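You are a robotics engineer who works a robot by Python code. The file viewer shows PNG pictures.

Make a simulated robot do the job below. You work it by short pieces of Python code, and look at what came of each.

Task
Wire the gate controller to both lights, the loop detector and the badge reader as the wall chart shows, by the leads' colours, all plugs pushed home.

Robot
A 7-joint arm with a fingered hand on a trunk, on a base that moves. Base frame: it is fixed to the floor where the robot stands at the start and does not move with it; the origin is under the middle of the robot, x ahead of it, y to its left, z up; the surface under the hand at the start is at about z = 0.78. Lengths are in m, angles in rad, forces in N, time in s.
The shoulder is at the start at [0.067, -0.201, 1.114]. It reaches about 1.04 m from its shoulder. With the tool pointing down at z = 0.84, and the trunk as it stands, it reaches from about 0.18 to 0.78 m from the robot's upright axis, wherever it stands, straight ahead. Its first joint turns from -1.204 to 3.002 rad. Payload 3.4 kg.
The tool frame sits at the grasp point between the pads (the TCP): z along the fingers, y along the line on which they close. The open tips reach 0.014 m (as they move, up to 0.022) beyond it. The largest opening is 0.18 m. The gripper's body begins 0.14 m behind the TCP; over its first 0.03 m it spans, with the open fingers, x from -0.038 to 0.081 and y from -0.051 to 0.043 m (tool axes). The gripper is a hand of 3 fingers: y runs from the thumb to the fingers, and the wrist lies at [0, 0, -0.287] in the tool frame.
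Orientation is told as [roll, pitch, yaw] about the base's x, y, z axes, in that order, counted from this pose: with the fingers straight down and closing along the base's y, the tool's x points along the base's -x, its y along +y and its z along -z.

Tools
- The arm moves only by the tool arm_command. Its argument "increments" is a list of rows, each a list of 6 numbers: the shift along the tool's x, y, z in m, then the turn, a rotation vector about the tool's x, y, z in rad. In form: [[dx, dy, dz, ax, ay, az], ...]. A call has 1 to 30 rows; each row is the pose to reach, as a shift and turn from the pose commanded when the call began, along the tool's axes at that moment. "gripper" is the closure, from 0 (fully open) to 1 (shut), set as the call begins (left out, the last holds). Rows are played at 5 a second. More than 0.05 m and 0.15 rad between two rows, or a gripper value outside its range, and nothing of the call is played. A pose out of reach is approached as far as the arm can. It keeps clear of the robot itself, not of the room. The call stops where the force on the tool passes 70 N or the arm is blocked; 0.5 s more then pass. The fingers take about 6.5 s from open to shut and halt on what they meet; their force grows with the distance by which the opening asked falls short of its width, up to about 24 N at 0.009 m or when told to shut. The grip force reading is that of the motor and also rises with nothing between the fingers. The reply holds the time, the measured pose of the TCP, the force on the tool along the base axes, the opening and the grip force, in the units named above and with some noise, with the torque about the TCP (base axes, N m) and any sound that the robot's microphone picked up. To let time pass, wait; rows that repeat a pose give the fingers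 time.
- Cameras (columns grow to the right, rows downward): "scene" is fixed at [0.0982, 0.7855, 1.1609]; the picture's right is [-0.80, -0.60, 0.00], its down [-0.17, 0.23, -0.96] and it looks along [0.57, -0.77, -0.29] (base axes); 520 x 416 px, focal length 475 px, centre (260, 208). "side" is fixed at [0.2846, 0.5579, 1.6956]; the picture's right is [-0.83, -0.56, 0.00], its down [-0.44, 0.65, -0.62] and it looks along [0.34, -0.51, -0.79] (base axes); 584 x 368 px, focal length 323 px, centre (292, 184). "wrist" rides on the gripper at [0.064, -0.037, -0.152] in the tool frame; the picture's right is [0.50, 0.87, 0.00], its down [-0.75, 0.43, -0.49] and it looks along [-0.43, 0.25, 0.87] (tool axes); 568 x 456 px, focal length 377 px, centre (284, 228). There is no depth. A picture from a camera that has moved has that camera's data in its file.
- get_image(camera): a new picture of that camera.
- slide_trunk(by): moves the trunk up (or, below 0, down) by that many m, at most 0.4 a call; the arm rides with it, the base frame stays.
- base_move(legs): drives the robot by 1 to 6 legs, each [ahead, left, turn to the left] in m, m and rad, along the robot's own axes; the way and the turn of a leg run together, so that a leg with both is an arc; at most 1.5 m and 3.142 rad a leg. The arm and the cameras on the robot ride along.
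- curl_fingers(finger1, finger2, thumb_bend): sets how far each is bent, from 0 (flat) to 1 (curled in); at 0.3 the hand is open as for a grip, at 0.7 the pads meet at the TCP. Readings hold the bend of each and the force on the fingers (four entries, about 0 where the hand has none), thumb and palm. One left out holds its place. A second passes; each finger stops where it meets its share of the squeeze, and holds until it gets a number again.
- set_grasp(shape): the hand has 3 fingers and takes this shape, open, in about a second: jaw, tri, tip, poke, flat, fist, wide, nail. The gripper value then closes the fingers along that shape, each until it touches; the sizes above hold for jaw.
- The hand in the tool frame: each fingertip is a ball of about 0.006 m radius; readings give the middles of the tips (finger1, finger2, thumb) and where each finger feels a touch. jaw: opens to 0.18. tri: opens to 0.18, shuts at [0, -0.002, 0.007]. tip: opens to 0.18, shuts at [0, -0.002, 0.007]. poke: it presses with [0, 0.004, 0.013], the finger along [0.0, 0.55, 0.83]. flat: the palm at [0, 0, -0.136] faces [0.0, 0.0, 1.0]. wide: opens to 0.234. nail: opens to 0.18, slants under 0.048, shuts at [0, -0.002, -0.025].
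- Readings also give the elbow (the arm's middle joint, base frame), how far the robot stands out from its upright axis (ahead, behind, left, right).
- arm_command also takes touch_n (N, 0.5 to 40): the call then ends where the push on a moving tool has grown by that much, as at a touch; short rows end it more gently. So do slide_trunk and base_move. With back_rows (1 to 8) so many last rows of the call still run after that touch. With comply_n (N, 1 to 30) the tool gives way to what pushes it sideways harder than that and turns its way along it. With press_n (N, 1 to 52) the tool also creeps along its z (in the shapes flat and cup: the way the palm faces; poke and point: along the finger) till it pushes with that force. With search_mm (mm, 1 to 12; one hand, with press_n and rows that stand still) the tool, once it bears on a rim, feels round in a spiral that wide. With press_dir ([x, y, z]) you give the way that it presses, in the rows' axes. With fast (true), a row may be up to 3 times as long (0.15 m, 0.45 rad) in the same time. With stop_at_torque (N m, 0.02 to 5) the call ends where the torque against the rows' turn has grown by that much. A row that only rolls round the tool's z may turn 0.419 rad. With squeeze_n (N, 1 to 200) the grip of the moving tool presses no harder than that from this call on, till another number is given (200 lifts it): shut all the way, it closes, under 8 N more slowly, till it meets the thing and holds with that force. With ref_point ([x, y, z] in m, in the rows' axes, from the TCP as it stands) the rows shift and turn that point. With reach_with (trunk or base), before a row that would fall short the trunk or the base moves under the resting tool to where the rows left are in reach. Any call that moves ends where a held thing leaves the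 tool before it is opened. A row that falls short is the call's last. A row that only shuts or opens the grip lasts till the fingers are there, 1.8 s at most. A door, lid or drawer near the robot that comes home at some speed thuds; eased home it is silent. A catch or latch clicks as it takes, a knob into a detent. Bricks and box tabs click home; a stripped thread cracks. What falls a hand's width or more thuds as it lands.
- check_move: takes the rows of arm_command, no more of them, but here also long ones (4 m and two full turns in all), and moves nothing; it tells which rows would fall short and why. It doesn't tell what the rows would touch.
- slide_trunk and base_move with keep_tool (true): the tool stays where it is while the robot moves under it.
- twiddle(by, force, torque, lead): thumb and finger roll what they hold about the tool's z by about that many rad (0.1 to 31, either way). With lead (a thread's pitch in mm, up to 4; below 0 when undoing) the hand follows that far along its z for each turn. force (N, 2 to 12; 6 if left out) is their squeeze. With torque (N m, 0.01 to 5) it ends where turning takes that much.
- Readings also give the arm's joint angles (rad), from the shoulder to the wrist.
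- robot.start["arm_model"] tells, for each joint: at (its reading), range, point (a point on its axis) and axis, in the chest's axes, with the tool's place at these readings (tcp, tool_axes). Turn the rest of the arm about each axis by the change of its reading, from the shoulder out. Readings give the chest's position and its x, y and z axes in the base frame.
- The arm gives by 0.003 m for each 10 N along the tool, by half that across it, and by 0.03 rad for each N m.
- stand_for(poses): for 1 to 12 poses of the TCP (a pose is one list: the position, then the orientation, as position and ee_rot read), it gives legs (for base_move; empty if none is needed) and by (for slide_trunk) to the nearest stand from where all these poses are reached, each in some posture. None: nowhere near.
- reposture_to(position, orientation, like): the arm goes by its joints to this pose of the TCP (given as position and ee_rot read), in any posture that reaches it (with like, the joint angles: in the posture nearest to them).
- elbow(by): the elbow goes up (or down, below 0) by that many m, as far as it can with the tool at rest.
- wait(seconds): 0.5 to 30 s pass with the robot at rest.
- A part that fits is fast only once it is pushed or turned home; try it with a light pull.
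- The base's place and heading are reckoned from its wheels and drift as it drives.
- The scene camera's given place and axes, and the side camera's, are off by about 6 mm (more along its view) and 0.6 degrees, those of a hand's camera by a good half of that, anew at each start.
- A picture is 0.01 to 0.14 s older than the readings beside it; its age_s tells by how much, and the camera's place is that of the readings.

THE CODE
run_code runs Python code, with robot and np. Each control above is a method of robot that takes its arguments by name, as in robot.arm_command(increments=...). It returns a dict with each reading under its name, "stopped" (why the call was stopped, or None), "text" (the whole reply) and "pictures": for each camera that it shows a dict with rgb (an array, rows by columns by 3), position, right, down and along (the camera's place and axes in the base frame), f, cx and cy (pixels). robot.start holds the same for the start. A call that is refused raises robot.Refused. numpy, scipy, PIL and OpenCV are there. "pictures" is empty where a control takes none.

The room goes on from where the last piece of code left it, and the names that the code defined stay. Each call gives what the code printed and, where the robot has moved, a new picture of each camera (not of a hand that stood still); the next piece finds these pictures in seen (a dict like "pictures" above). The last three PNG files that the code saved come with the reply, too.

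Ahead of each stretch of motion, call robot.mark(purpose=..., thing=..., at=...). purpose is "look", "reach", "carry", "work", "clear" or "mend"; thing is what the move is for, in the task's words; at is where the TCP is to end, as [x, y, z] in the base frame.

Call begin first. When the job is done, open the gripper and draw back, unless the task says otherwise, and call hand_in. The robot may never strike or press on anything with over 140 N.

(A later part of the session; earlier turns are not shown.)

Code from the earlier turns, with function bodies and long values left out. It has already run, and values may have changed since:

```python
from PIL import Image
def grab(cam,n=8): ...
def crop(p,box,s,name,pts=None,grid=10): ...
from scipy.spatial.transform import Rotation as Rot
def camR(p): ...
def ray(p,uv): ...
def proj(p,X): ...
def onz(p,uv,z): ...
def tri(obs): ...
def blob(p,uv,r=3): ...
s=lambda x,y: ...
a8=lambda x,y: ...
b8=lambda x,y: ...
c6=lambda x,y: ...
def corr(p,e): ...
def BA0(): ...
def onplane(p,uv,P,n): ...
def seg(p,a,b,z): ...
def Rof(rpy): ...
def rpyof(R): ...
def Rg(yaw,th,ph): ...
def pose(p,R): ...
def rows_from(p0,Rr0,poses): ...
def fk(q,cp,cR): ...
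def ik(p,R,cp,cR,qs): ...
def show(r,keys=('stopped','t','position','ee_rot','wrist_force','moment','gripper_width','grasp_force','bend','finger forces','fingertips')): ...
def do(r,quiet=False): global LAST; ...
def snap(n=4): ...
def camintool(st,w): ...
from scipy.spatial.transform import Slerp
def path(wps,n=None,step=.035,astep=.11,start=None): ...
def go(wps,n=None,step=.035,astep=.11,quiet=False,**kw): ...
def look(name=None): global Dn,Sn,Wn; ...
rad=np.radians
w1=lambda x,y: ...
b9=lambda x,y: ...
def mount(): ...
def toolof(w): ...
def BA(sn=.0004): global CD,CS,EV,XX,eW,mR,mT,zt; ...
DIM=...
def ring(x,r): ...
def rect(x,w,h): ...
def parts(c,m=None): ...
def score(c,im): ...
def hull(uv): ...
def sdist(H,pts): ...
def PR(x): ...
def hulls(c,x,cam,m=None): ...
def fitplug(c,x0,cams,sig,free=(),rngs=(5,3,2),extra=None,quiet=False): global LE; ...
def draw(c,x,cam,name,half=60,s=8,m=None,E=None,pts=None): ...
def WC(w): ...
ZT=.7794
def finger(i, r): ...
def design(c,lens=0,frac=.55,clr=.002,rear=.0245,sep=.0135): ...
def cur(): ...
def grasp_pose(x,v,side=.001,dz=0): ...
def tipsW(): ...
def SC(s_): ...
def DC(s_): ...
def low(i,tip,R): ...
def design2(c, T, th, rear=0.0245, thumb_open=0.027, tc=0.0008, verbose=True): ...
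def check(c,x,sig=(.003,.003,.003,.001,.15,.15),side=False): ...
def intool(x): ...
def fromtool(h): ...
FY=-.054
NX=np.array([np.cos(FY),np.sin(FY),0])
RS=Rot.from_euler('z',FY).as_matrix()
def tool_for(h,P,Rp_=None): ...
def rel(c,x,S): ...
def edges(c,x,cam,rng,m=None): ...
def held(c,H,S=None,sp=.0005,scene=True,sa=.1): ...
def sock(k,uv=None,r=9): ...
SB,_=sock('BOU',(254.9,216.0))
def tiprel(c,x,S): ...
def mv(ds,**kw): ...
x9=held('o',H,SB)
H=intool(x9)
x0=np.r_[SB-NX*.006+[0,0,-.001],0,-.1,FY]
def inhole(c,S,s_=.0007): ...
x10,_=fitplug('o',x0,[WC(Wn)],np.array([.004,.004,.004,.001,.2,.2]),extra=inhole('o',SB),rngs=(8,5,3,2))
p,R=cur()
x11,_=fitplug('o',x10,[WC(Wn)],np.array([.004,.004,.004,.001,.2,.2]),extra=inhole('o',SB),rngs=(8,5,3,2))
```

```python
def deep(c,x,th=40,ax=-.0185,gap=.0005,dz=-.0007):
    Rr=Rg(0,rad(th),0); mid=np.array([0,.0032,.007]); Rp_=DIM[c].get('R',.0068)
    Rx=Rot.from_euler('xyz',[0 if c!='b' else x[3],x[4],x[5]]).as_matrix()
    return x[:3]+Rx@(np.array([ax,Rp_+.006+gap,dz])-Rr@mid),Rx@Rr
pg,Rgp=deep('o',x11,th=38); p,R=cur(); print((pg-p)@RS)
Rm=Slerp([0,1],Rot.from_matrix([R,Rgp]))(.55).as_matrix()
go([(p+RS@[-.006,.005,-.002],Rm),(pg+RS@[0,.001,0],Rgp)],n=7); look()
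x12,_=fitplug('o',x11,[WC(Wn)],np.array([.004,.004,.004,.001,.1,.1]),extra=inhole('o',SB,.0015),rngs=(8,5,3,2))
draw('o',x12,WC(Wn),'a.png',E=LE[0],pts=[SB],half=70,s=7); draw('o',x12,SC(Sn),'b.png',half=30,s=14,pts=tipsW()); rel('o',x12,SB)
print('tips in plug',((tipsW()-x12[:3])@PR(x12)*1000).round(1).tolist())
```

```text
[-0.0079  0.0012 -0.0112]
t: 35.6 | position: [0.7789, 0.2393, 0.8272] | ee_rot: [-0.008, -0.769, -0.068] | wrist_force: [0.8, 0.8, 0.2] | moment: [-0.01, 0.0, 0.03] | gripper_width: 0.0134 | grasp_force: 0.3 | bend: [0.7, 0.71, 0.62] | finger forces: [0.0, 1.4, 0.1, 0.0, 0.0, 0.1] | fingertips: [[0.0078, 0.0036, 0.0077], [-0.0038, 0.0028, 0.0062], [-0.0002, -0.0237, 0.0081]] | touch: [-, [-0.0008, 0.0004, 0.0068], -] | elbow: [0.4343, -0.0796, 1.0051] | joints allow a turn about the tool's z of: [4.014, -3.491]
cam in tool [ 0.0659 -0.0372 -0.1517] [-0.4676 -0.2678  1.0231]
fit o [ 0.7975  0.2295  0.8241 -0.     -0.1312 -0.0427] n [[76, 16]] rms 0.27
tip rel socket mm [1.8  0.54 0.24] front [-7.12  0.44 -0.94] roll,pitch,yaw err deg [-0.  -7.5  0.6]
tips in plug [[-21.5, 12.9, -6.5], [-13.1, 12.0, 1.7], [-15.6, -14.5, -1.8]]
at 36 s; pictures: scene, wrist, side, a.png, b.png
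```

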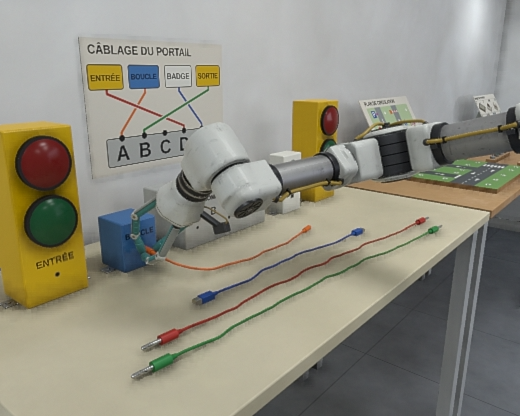

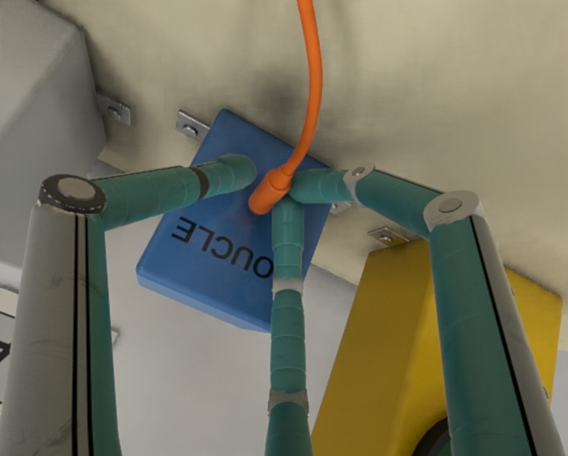

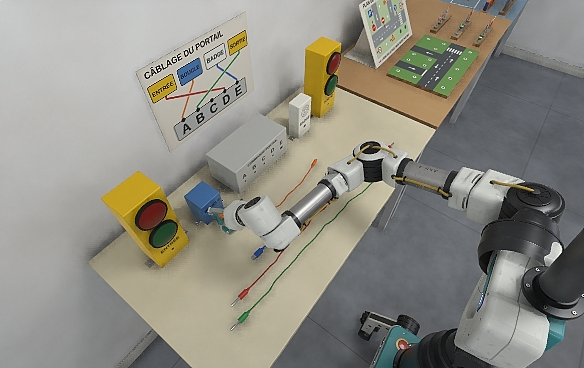

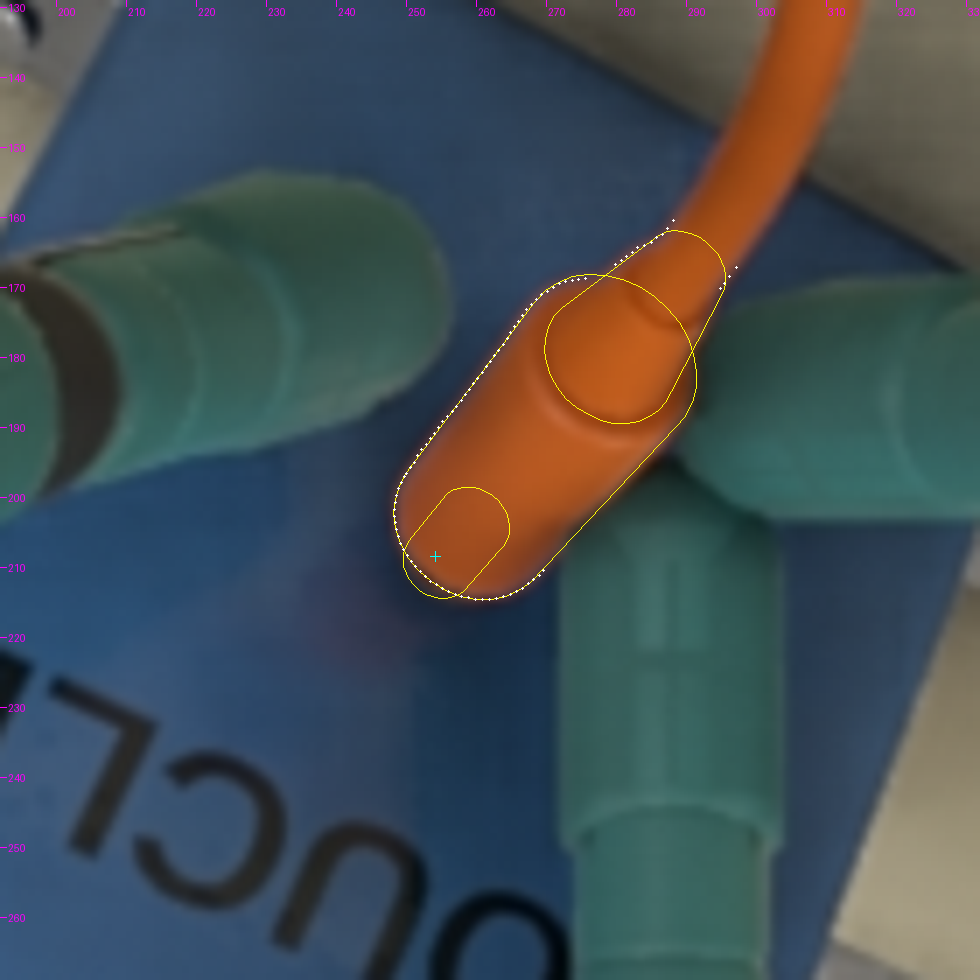

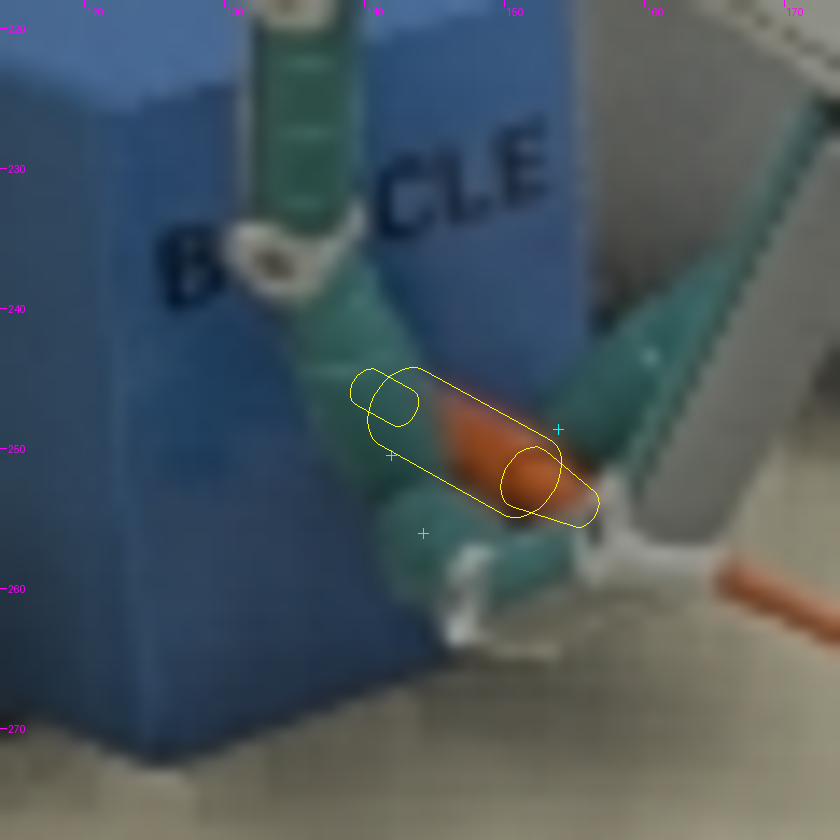

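```python
do(robot.curl_fingers(finger1=.73,finger2=.725,thumb_bend=.78)); look()
x13=held('o',intool(x12),SB,sp=.001)
print('tips in plug',((tipsW()-x13[:3])@PR(x13)*1000).round(1).tolist())
```

```text
t: 36.8 | position: [0.7793, 0.239, 0.8267] | ee_rot: [-0.008, -0.769, -0.068] | wrist_force: [-0.2, -1.8, -0.6] | mean force: [0.05, -1.02, 0.21] | moment: [-0.04, 0.0, 0.01] | gripper_width: 0.0046 | grasp_force: 14.5 | bend: [0.7, 0.7, 0.65] | finger forces: [6.3, 10.9, 0.0, 0.0, 12.1, 0.0] | fingertips: [[0.0058, 0.0035, 0.0057], [-0.0046, 0.0032, 0.005], [0.0004, -0.0142, 0.0057]] | touch: [[0.0019, 0.0022, 0.0052], [-0.0027, 0.0006, 0.0056], [-0.0012, -0.0124, 0.0056]] | elbow: [0.4343, -0.0796, 1.0051]
cam in tool [ 0.0658 -0.037  -0.1518] [-0.4666 -0.2678  1.0236]
fit o [ 0.7974  0.2308  0.8246 -0.     -0.1351  0.0065] n [[31, 0], [5, 1]] rms 0.25
in tool [-0.0138 -0.0073  0.0145] [-0.8036  0.0773  0.5902]
tip rel socket mm [1.61 2.25 0.72] front [-7.29  1.71 -0.49] roll,pitch,yaw err deg [-0.  -7.7  3.5]
tips in plug [[-20.1, 12.3, -4.7], [-12.2, 11.5, 2.1], [-17.1, -5.6, -1.2]]
at 37 s; pictures: scene, wrist, side, a.png
```

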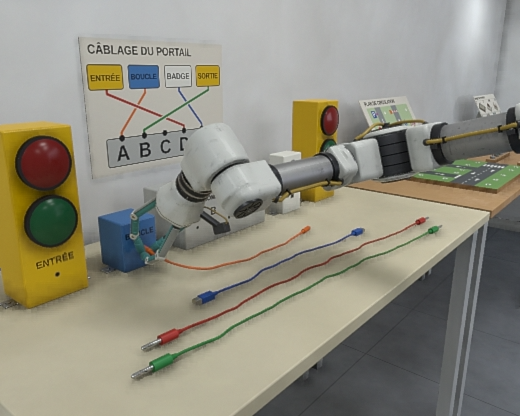

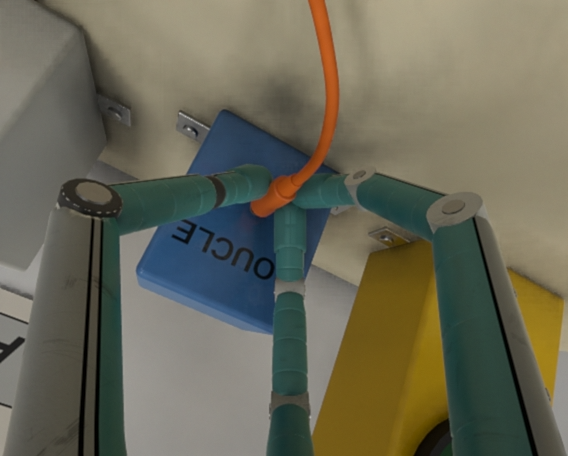

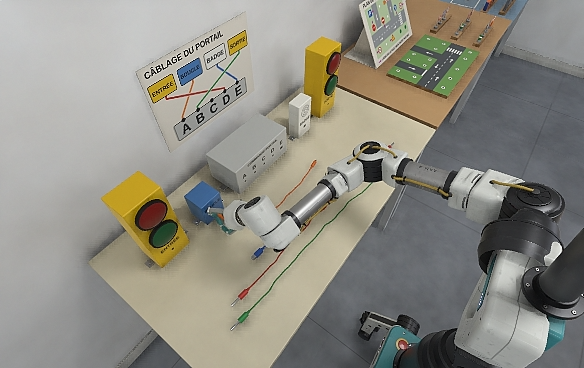

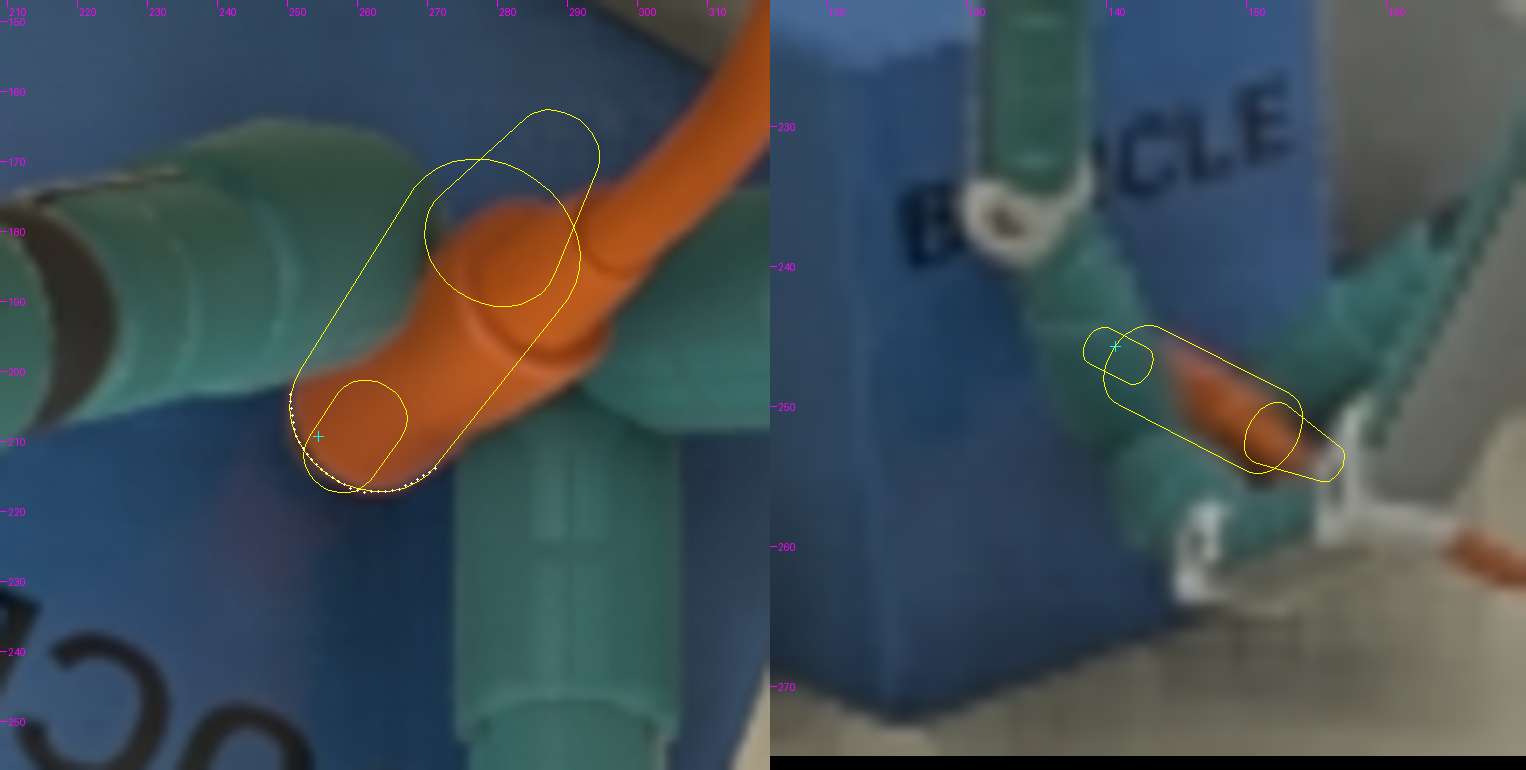

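```python
x0=x12.copy(); x0[4]=.03; x0[5]-=.03; x0[1]+=.001; x0[2]+=.001
x13=held('o',intool(x0),SB,sp=.001)
print('tips in plug',((tipsW()-x13[:3])@PR(x13)*1000).round(1).tolist())
```

```text
fit o [ 0.7969  0.2306  0.8246 -0.     -0.0702 -0.1363] n [[43, 10], [5, 3]] rms 0.39
in tool [-0.0135 -0.0076  0.0142] [-0.7637 -0.0642  0.6424]
tip rel socket mm [1.21 0.71 0.2 ] front [-7.74  1.44 -0.43] roll,pitch,yaw err deg [-0.  -4.  -4.7]
tips in plug [[-20.9, 9.7, -5.9], [-13.4, 9.9, 1.3], [-15.6, -7.7, -2.5]]
at 37 s; pictures: a.png
```

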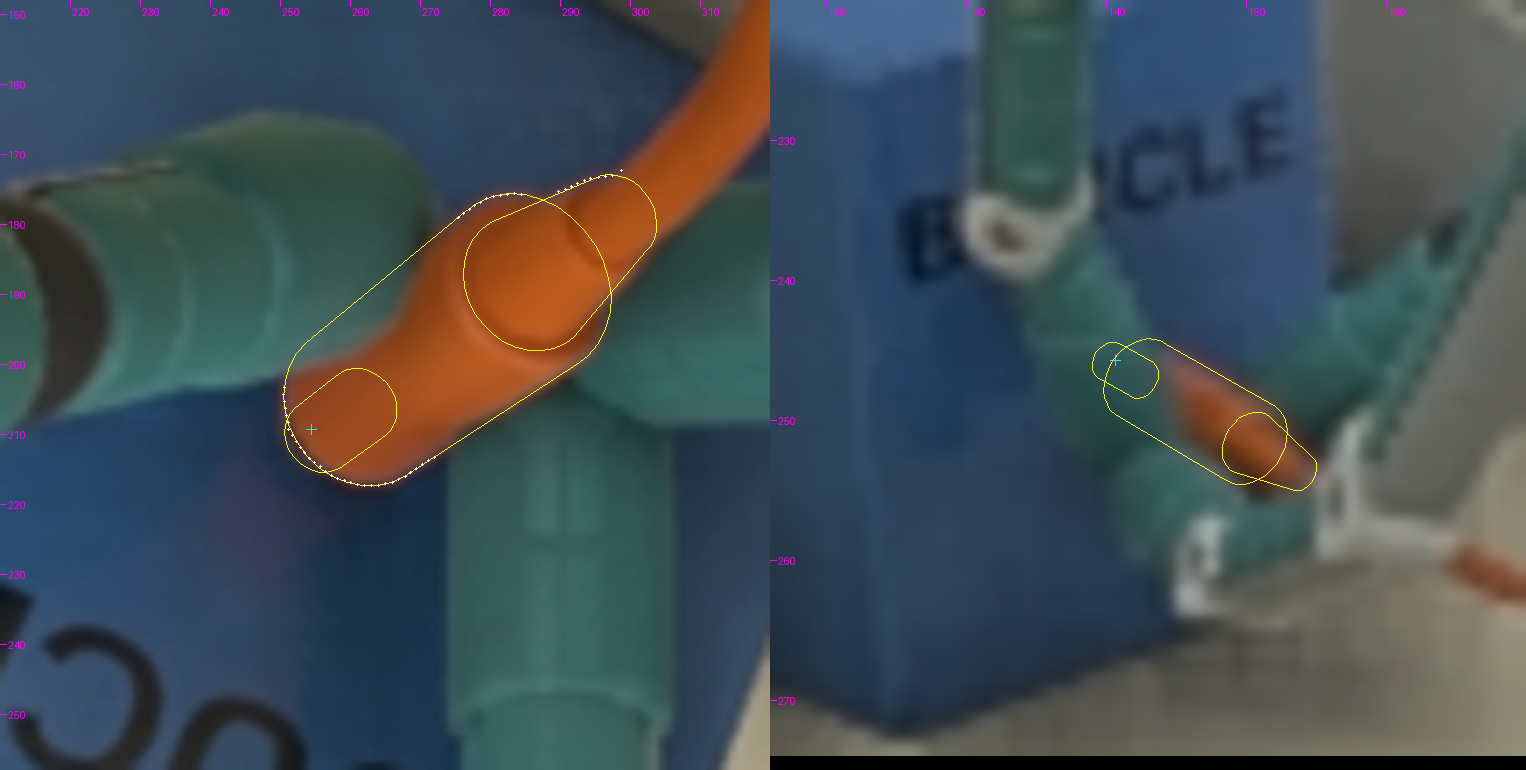

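```python
def push(c,x,S,ds,lat=(0,0),k=1.,piv=None,**kw):
    p,R=cur(); a=PR(x)[:,0]; P=x[:3]+a*(min(((S-x[:3])@NX),DIM[c]['pl']) if piv is None else piv)
    rv=(np.cross(a,NX) if c!='b' else Rot.from_matrix(RS@PR(x).T).as_rotvec())*k; Q=Rot.from_rotvec(rv).as_matrix()
    p1=P+Q@(p-P)+RS@np.array([0,lat[0],lat[1]])/1000
    r=do(robot.arm_command(increments=rows_from(p,R,[(p1+NX*d/1000,Q@R) for d in ds]),**kw)); p2,R2=cur()
    print('moved mm',((p2-p)@RS*1000).round(2),'first row',((p1-p)@RS*1000).round(2)); return r
H=intool(x13)
robot.mark(purpose='work',thing='orange plug into BOUCLE',at=list(map(float,cur()[0]+NX*.008)))
push('o',x13,SB,[.5,1.5,2.5,3.5,4.5,5.5,6.5,7.5,8.5,9.5,10.5],lat=(-.3,0),touch_n=13); look()
x14=held('o',H,SB,sp=.001)
```

```text
t: 39.8 | position: [0.7833, 0.2371, 0.8268] | ee_rot: [0.0, -0.697, 0.009] | wrist_force: [-0.3, -2.2, 0.3] | moment: [-0.03, -0.02, -0.02] | gripper_width: 0.0044 | grasp_force: 15.3 | bend: [0.71, 0.7, 0.65] | finger forces: [9.1, 8.8, 0.0, 0.1, 12.7, 0.0] | fingertips: [[0.0044, 0.0028, 0.0055], [-0.0051, 0.0035, 0.0048], [-0.0001, -0.0163, 0.0058]] | touch: [[0.0014, 0.0003, 0.0046], [-0.0034, 0.0002, 0.0058], [-0.0015, -0.0129, 0.0054]] | elbow: [0.4322, -0.0907, 1.0165] | joints allow a turn about the tool's z of: [4.014, -3.491] | stopped in row 11: the force on the tool changed by as much as was asked; the commanded pose now lies on the row's line, as far along as the tool got
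moved mm [ 4.03 -1.47  2.77] first row [-0.53 -2.55  1.92]
cam in tool [ 0.064  -0.0367 -0.1537] [-0.4659 -0.2675  1.0216]
fit o [ 0.8023  0.2292  0.8262 -0.0007 -0.0215 -0.0983] n [[44, 11], [5, 0]] rms 0.27
in tool [-0.0143 -0.0089  0.0146] [-0.7758 -0.1093  0.6215]
tip rel socket mm [ 6.74 -0.04  1.3 ] front [-2.25  0.36  1.11] roll,pitch,yaw err deg [-0.  -1.2 -2.5]
at 40 s; pictures: scene, wrist, side, a.png
```

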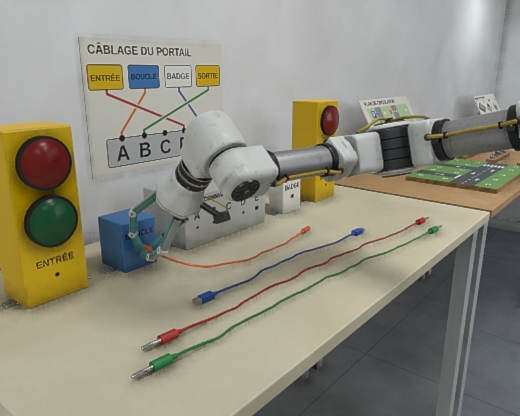

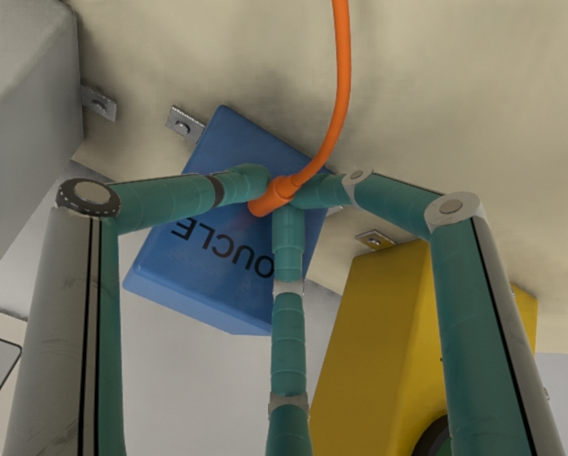

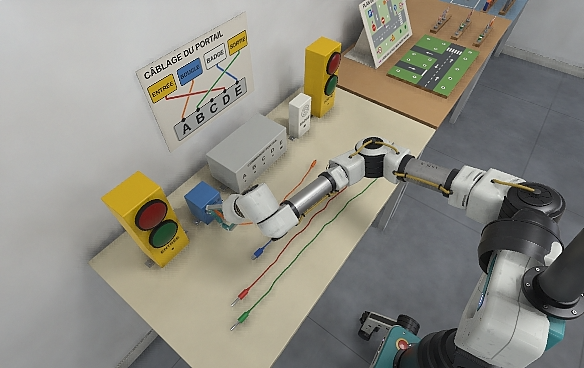

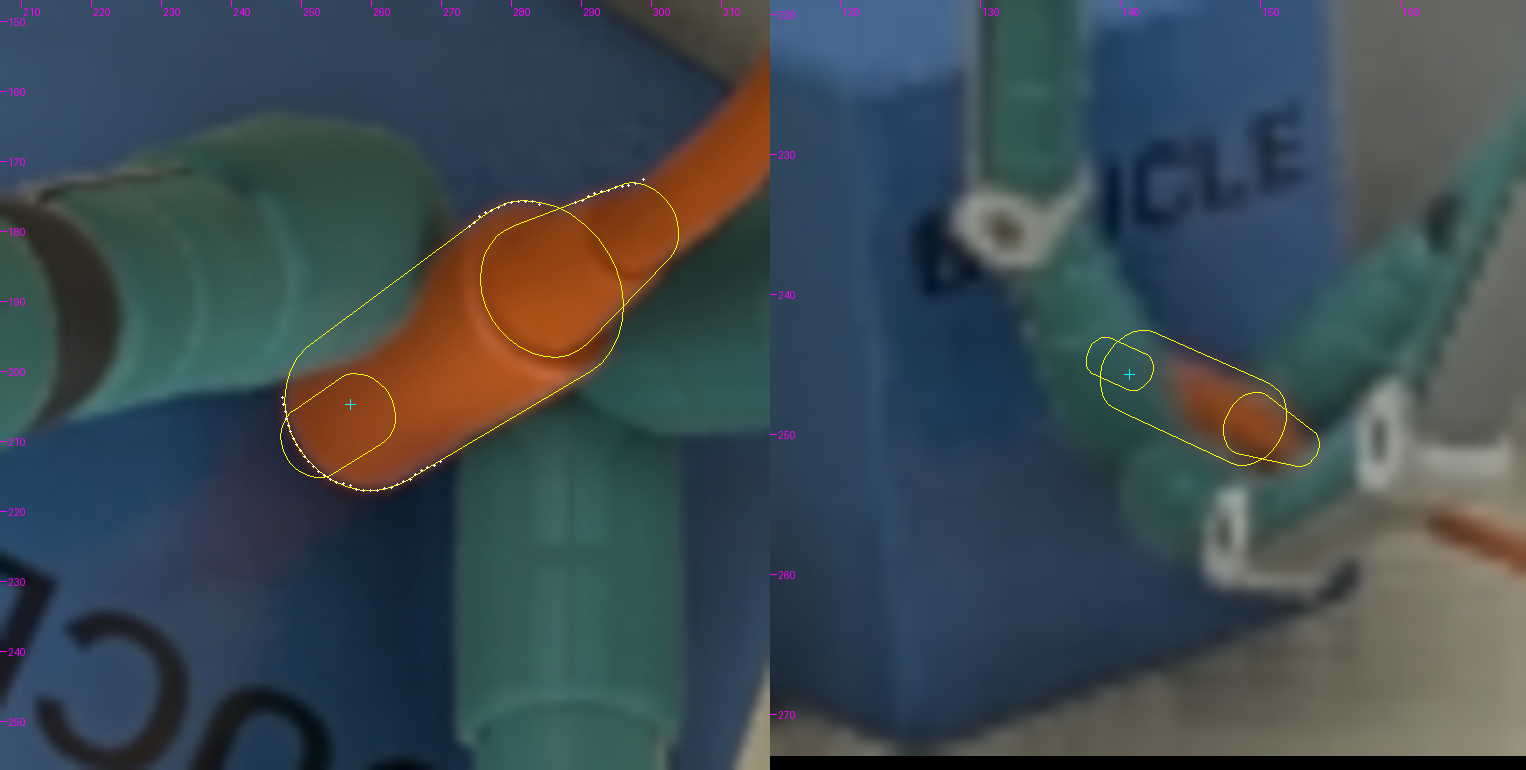

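```python
H=intool(x14); Wa=Wn; Sa=Sn
mv([[a,-.5,0] for a in (2,3.5,4.5,5.5,6.5,6.5,6.5)]); look()
x15=held('o',H,SB,sp=.001)
```

```text
t: 41.2 | position: [0.7842, 0.2369, 0.8281] | ee_rot: [-0.004, -0.699, 0.012] | wrist_force: [-9.5, -1.6, 0.2] | mean force: [-10.16, -1.34, -0.15] | moment: [-0.02, 0.05, -0.11] | gripper_width: 0.0041 | grasp_force: 15.6 | bend: [0.7, 0.71, 0.65] | finger forces: [9.3, 9.4, 0.0, 0.0, 13.3, 0.0] | fingertips: [[0.0049, 0.0029, 0.0061], [-0.0033, 0.0023, 0.0042], [-0.0001, -0.0163, 0.0058]] | touch: [[0.0019, -0.0002, 0.0053], [-0.0025, 0.0003, 0.0043], [-0.0006, -0.0125, 0.0057]] | elbow: [0.4355, -0.0888, 1.0125] | joints allow a turn about the tool's z of: [4.014, -3.316] | heard: snap
moved mm [ 3.7  -0.08 -1.07] rot deg [-0.06 -0.3   0.  ]
cam in tool [ 0.0639 -0.0369 -0.1499] [-0.4685 -0.2702  1.0226]
fit o [ 0.8051  0.2296  0.8253 -0.0013 -0.0492 -0.0742] n [[44, 12], [4, 0]] rms 0.22
in tool [-0.0136 -0.0082  0.0139] [-0.7914 -0.0853  0.6054]
tip rel socket mm [9.48 0.7  0.67] front [0.49 0.89 0.23] roll,pitch,yaw err deg [-0.1 -2.8 -1.2]
at 41 s; pictures: scene, wrist, side, a.png
```

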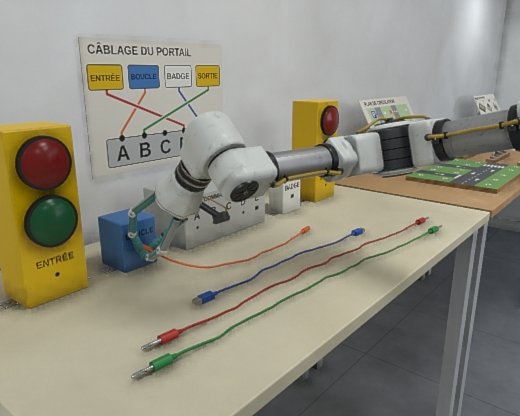

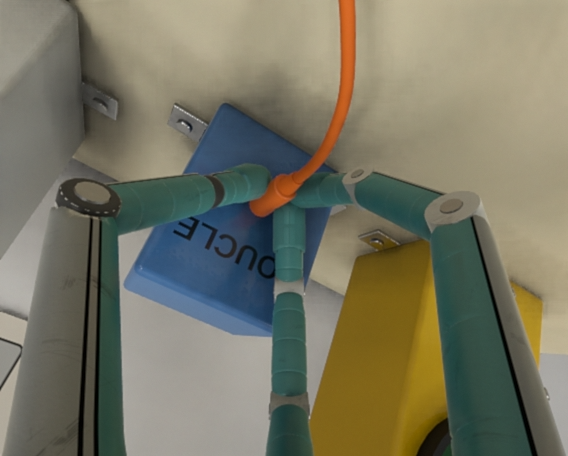

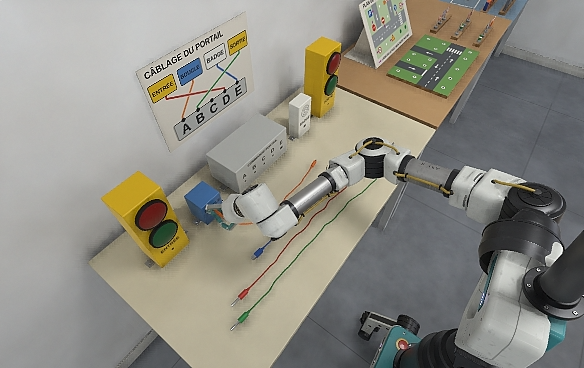

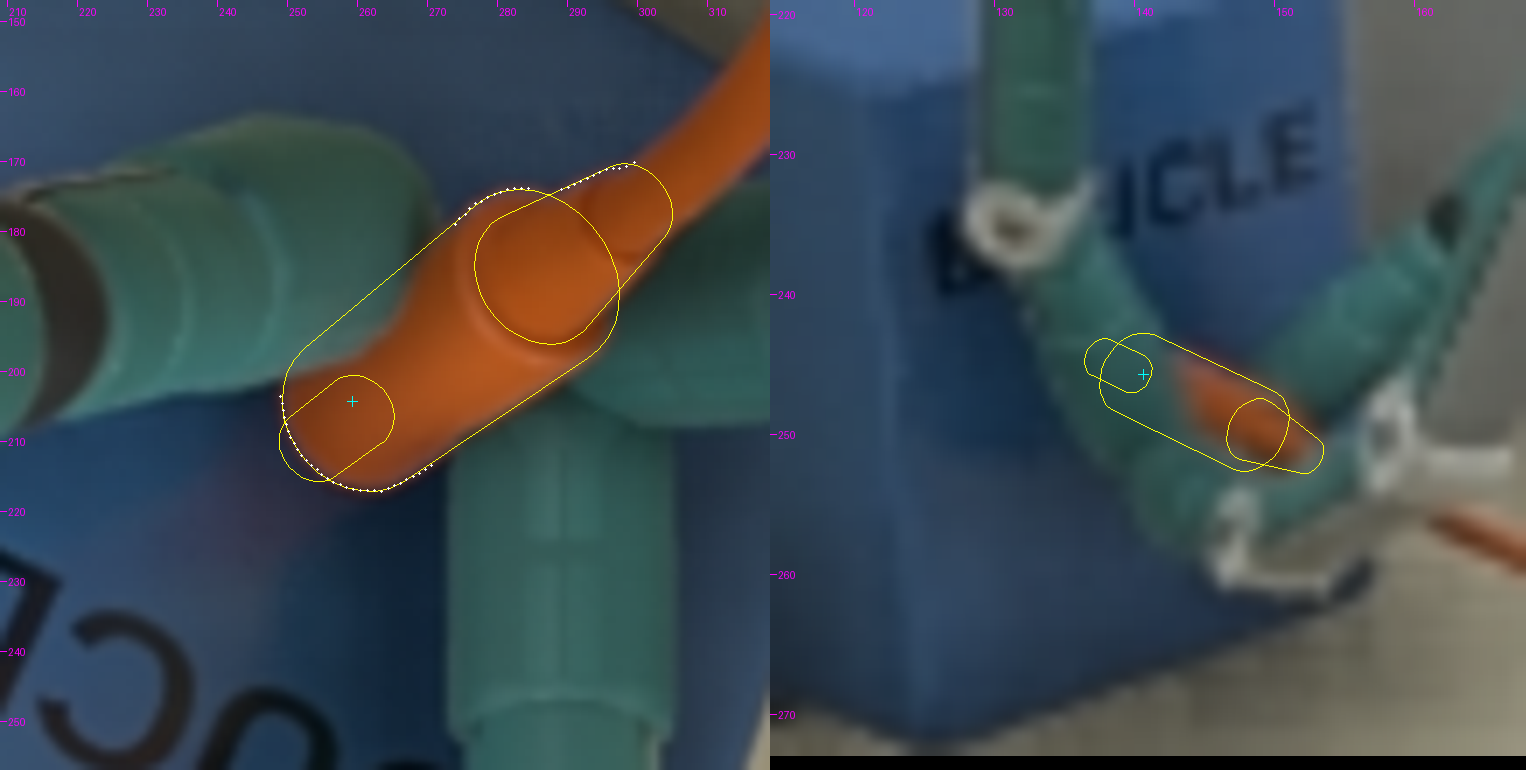

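```python
H=intool(x15)
mv([[a,-.3,0] for a in (-2.5,-4.3,-4.3,-4.3)]); look()
x16=held('o',H,SB,sp=.001)
crop(Sn,(280,205,340,250),16,'b.png'); crop(Dn,(290,140,340,185),16,'c.png')
```

```text
t: 42.1 | position: [0.7839, 0.2361, 0.8276] | ee_rot: [0.0, -0.702, 0.01] | wrist_force: [-3.3, -0.5, -1.3] | mean force: [-2.15, -0.35, -0.52] | moment: [0.02, 0.01, -0.03] | gripper_width: 0.0041 | grasp_force: 14.7 | bend: [0.7, 0.7, 0.65] | finger forces: [9.2, 9.1, 0.0, 0.1, 11.8, 0.1] | fingertips: [[0.0037, 0.0029, 0.0061], [-0.0051, 0.0031, 0.0053], [-0.0001, -0.0163, 0.0058]] | touch: [[0.0017, -0.0002, 0.005], [-0.0038, -0.0003, 0.0058], [-0.0008, -0.012, 0.0062]] | elbow: [0.4334, -0.0924, 1.0096] | joints allow a turn about the tool's z of: [4.014, -3.316]
moved mm [-1.1  -1.92  0.35] rot deg [ 0.02 -0.13 -0.03]
cam in tool [ 0.0639 -0.0375 -0.1512] [-0.4657 -0.2708  1.0213]
fit o [ 0.8048  0.2279  0.8251 -0.0008 -0.0189 -0.0687] n [[43, 11], [5, 0]] rms 0.28
in tool [-0.0139 -0.0081  0.0149] [-0.7715 -0.0794  0.6313]
tip rel socket mm [ 9.25 -0.97  0.24] front [ 0.25 -0.84  0.07] roll,pitch,yaw err deg [-0.  -1.1 -0.8]
at 42 s; pictures: scene, wrist, side, a.png, b.png, c.png
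```

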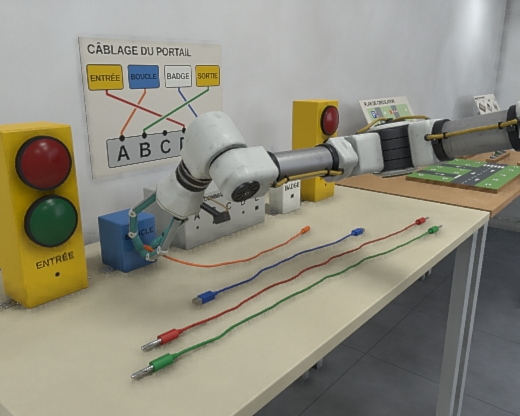

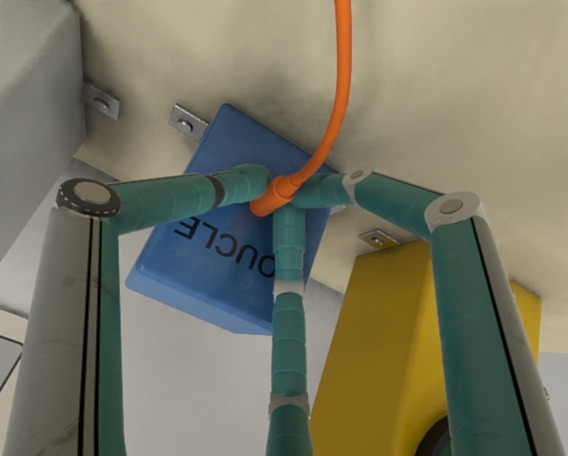

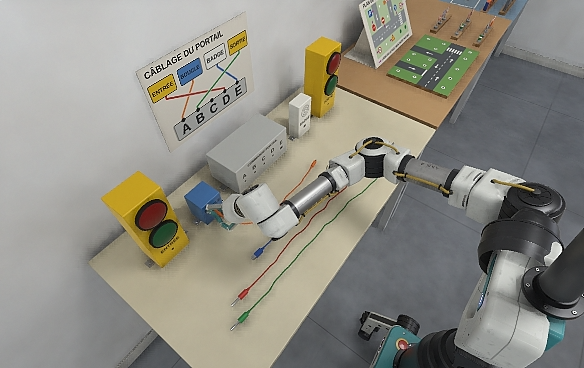

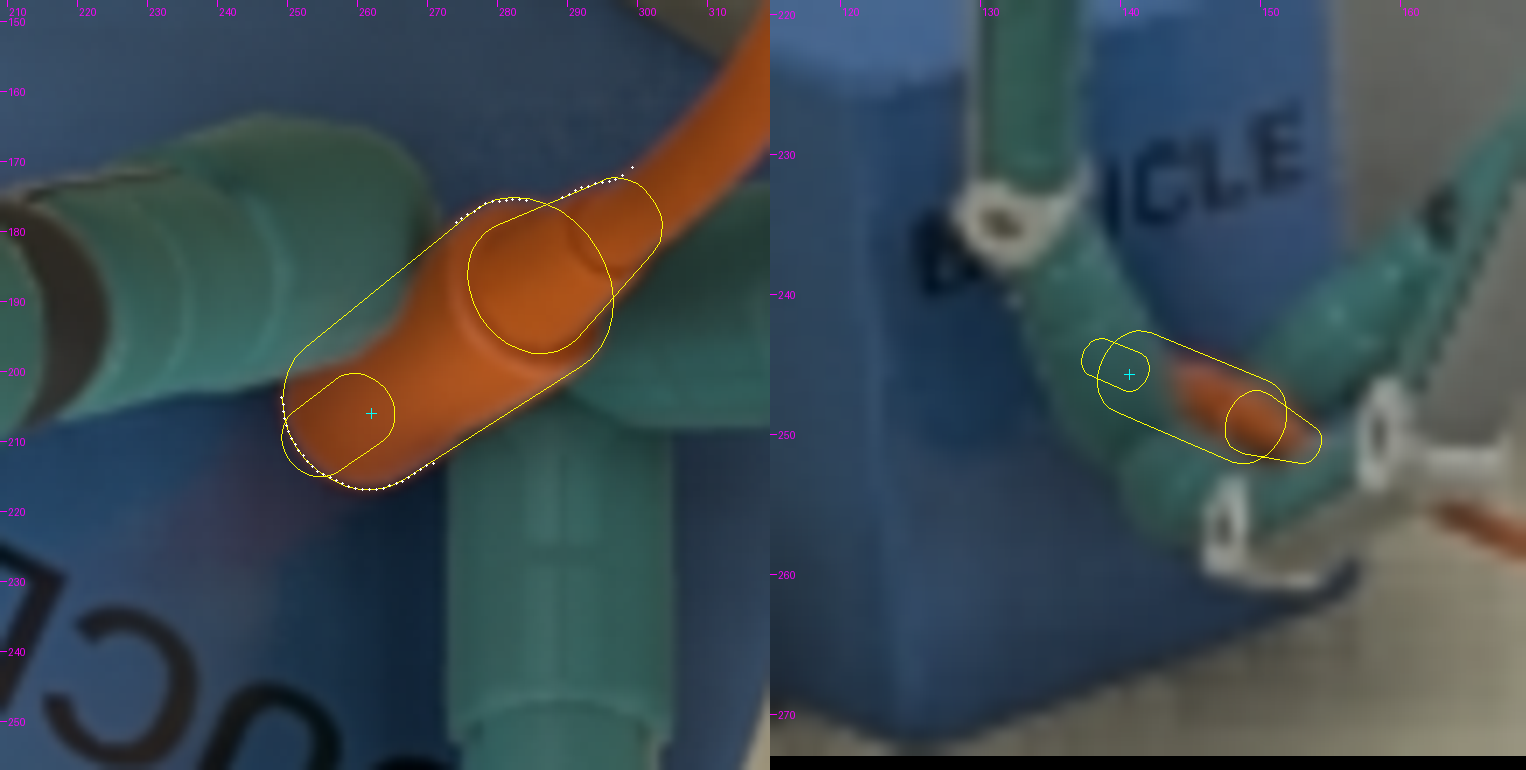

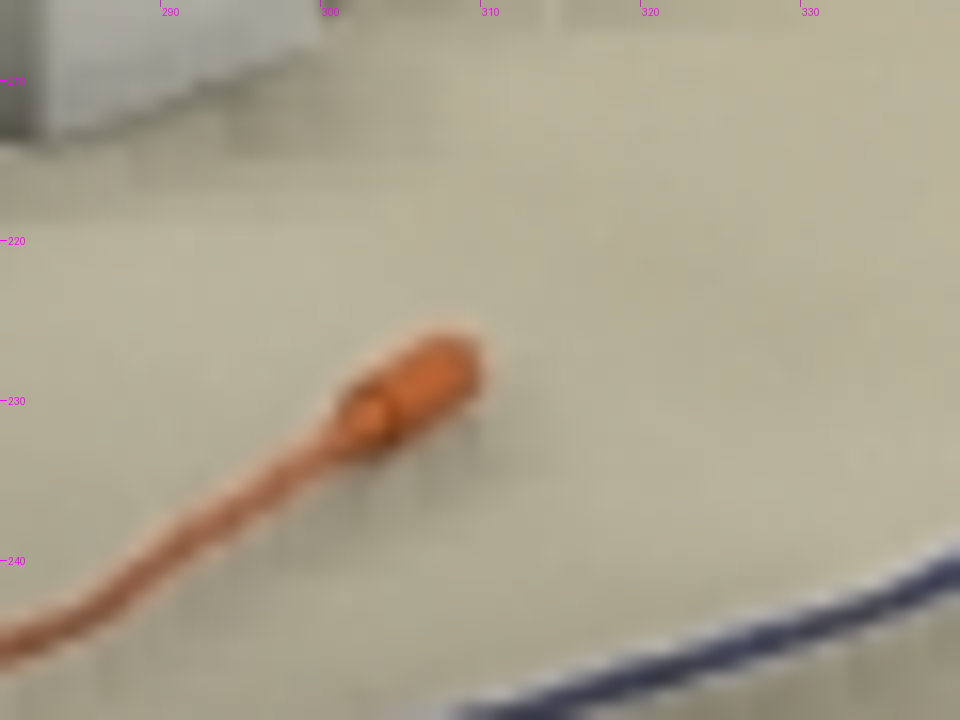

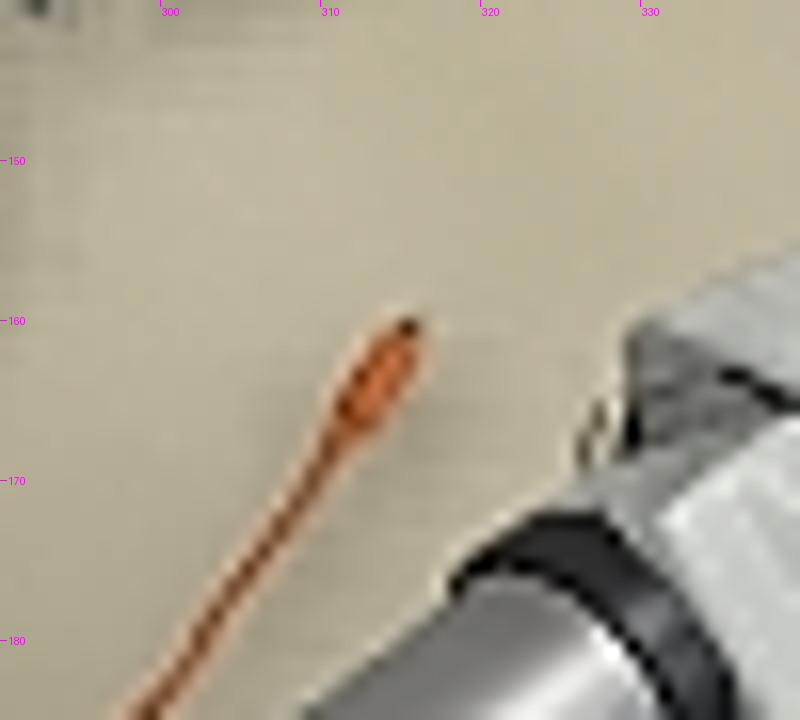

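```python
mv([[a,0,0] for a in (-2.6,-2.6,-2.6)]); look()
x16=held('o',H,SB,sp=.001)
def lying(c,uvS,uvS2,cams=None,yaw=None,name='b.png'):
    z=ZT+DIM[c].get('R',.0055); A=onz(CD,uvS,z);B=onz(CD,uvS2,z); yw=np.arctan2(*(A-B)[1::-1])
    x0=np.r_[A+.0134*np.array([np.cos(yw),np.sin(yw),0]),0,0,yw]; print('init',x0)
    cams=cams or [SC(Sn),DC(Dn)]
    x,_=fitplug(c,x0,cams,np.array([.004,.004,.0003,.001,.005,.1]),rngs=(2.5,2))
    ims=[draw(c,x,cm,None,half=22,s=14) for cm in cams]; im=Image.new('RGB',(616*len(ims),616))
    for i,a in enumerate(ims): im.paste(a,(616*i,0))
    im.save(name); return x
xoR=lying('o',(313.5,164),(307,173))
```

```text
t: 43.4 | position: [0.7818, 0.2356, 0.8278] | ee_rot: [-0.002, -0.707, 0.013] | wrist_force: [4.9, 0.3, 0.2] | mean force: [1.28, 0.11, -0.62] | moment: [-0.02, -0.04, 0.05] | gripper_width: 0.004 | grasp_force: 14.7 | bend: [0.71, 0.7, 0.65] | finger forces: [8.9, 8.9, 0.0, 0.0, 10.7, 0.0] | fingertips: [[0.0037, 0.0029, 0.0061], [-0.0051, 0.0031, 0.0053], [-0.0001, -0.0163, 0.0058]] | touch: [[0.0022, -0.0002, 0.0055], [-0.0025, 0.0006, 0.0058], [-0.0013, -0.0122, 0.0063]] | elbow: [0.4347, -0.0907, 1.0117] | joints allow a turn about the tool's z of: [4.014, -3.491]
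moved mm [-1.5  -0.24  1.09] rot deg [-0.02 -0.23  0.03]
cam in tool [ 0.0628 -0.0371 -0.1516] [-0.4651 -0.2704  1.0231]
fit o [ 0.8042  0.2279  0.8262 -0.0009 -0.0052 -0.0642] n [[43, 9], [4, 0]] rms 0.36
in tool [-0.0146 -0.0079  0.0155] [-0.7603 -0.0753  0.6451]
tip rel socket mm [ 8.65 -0.96  1.23] front [-0.35 -0.87  1.18] roll,pitch,yaw err deg [-0.1 -0.3 -0.6]
init [ 0.6591 -0.161   0.7853  0.      0.     -1.5097]
fit o [ 0.6595 -0.1593  0.7853  0.      0.     -1.5053] n [[15, 0], [12, 2]] rms 0.3
at 43 s; pictures: scene, wrist, side, a.png, b.png
```

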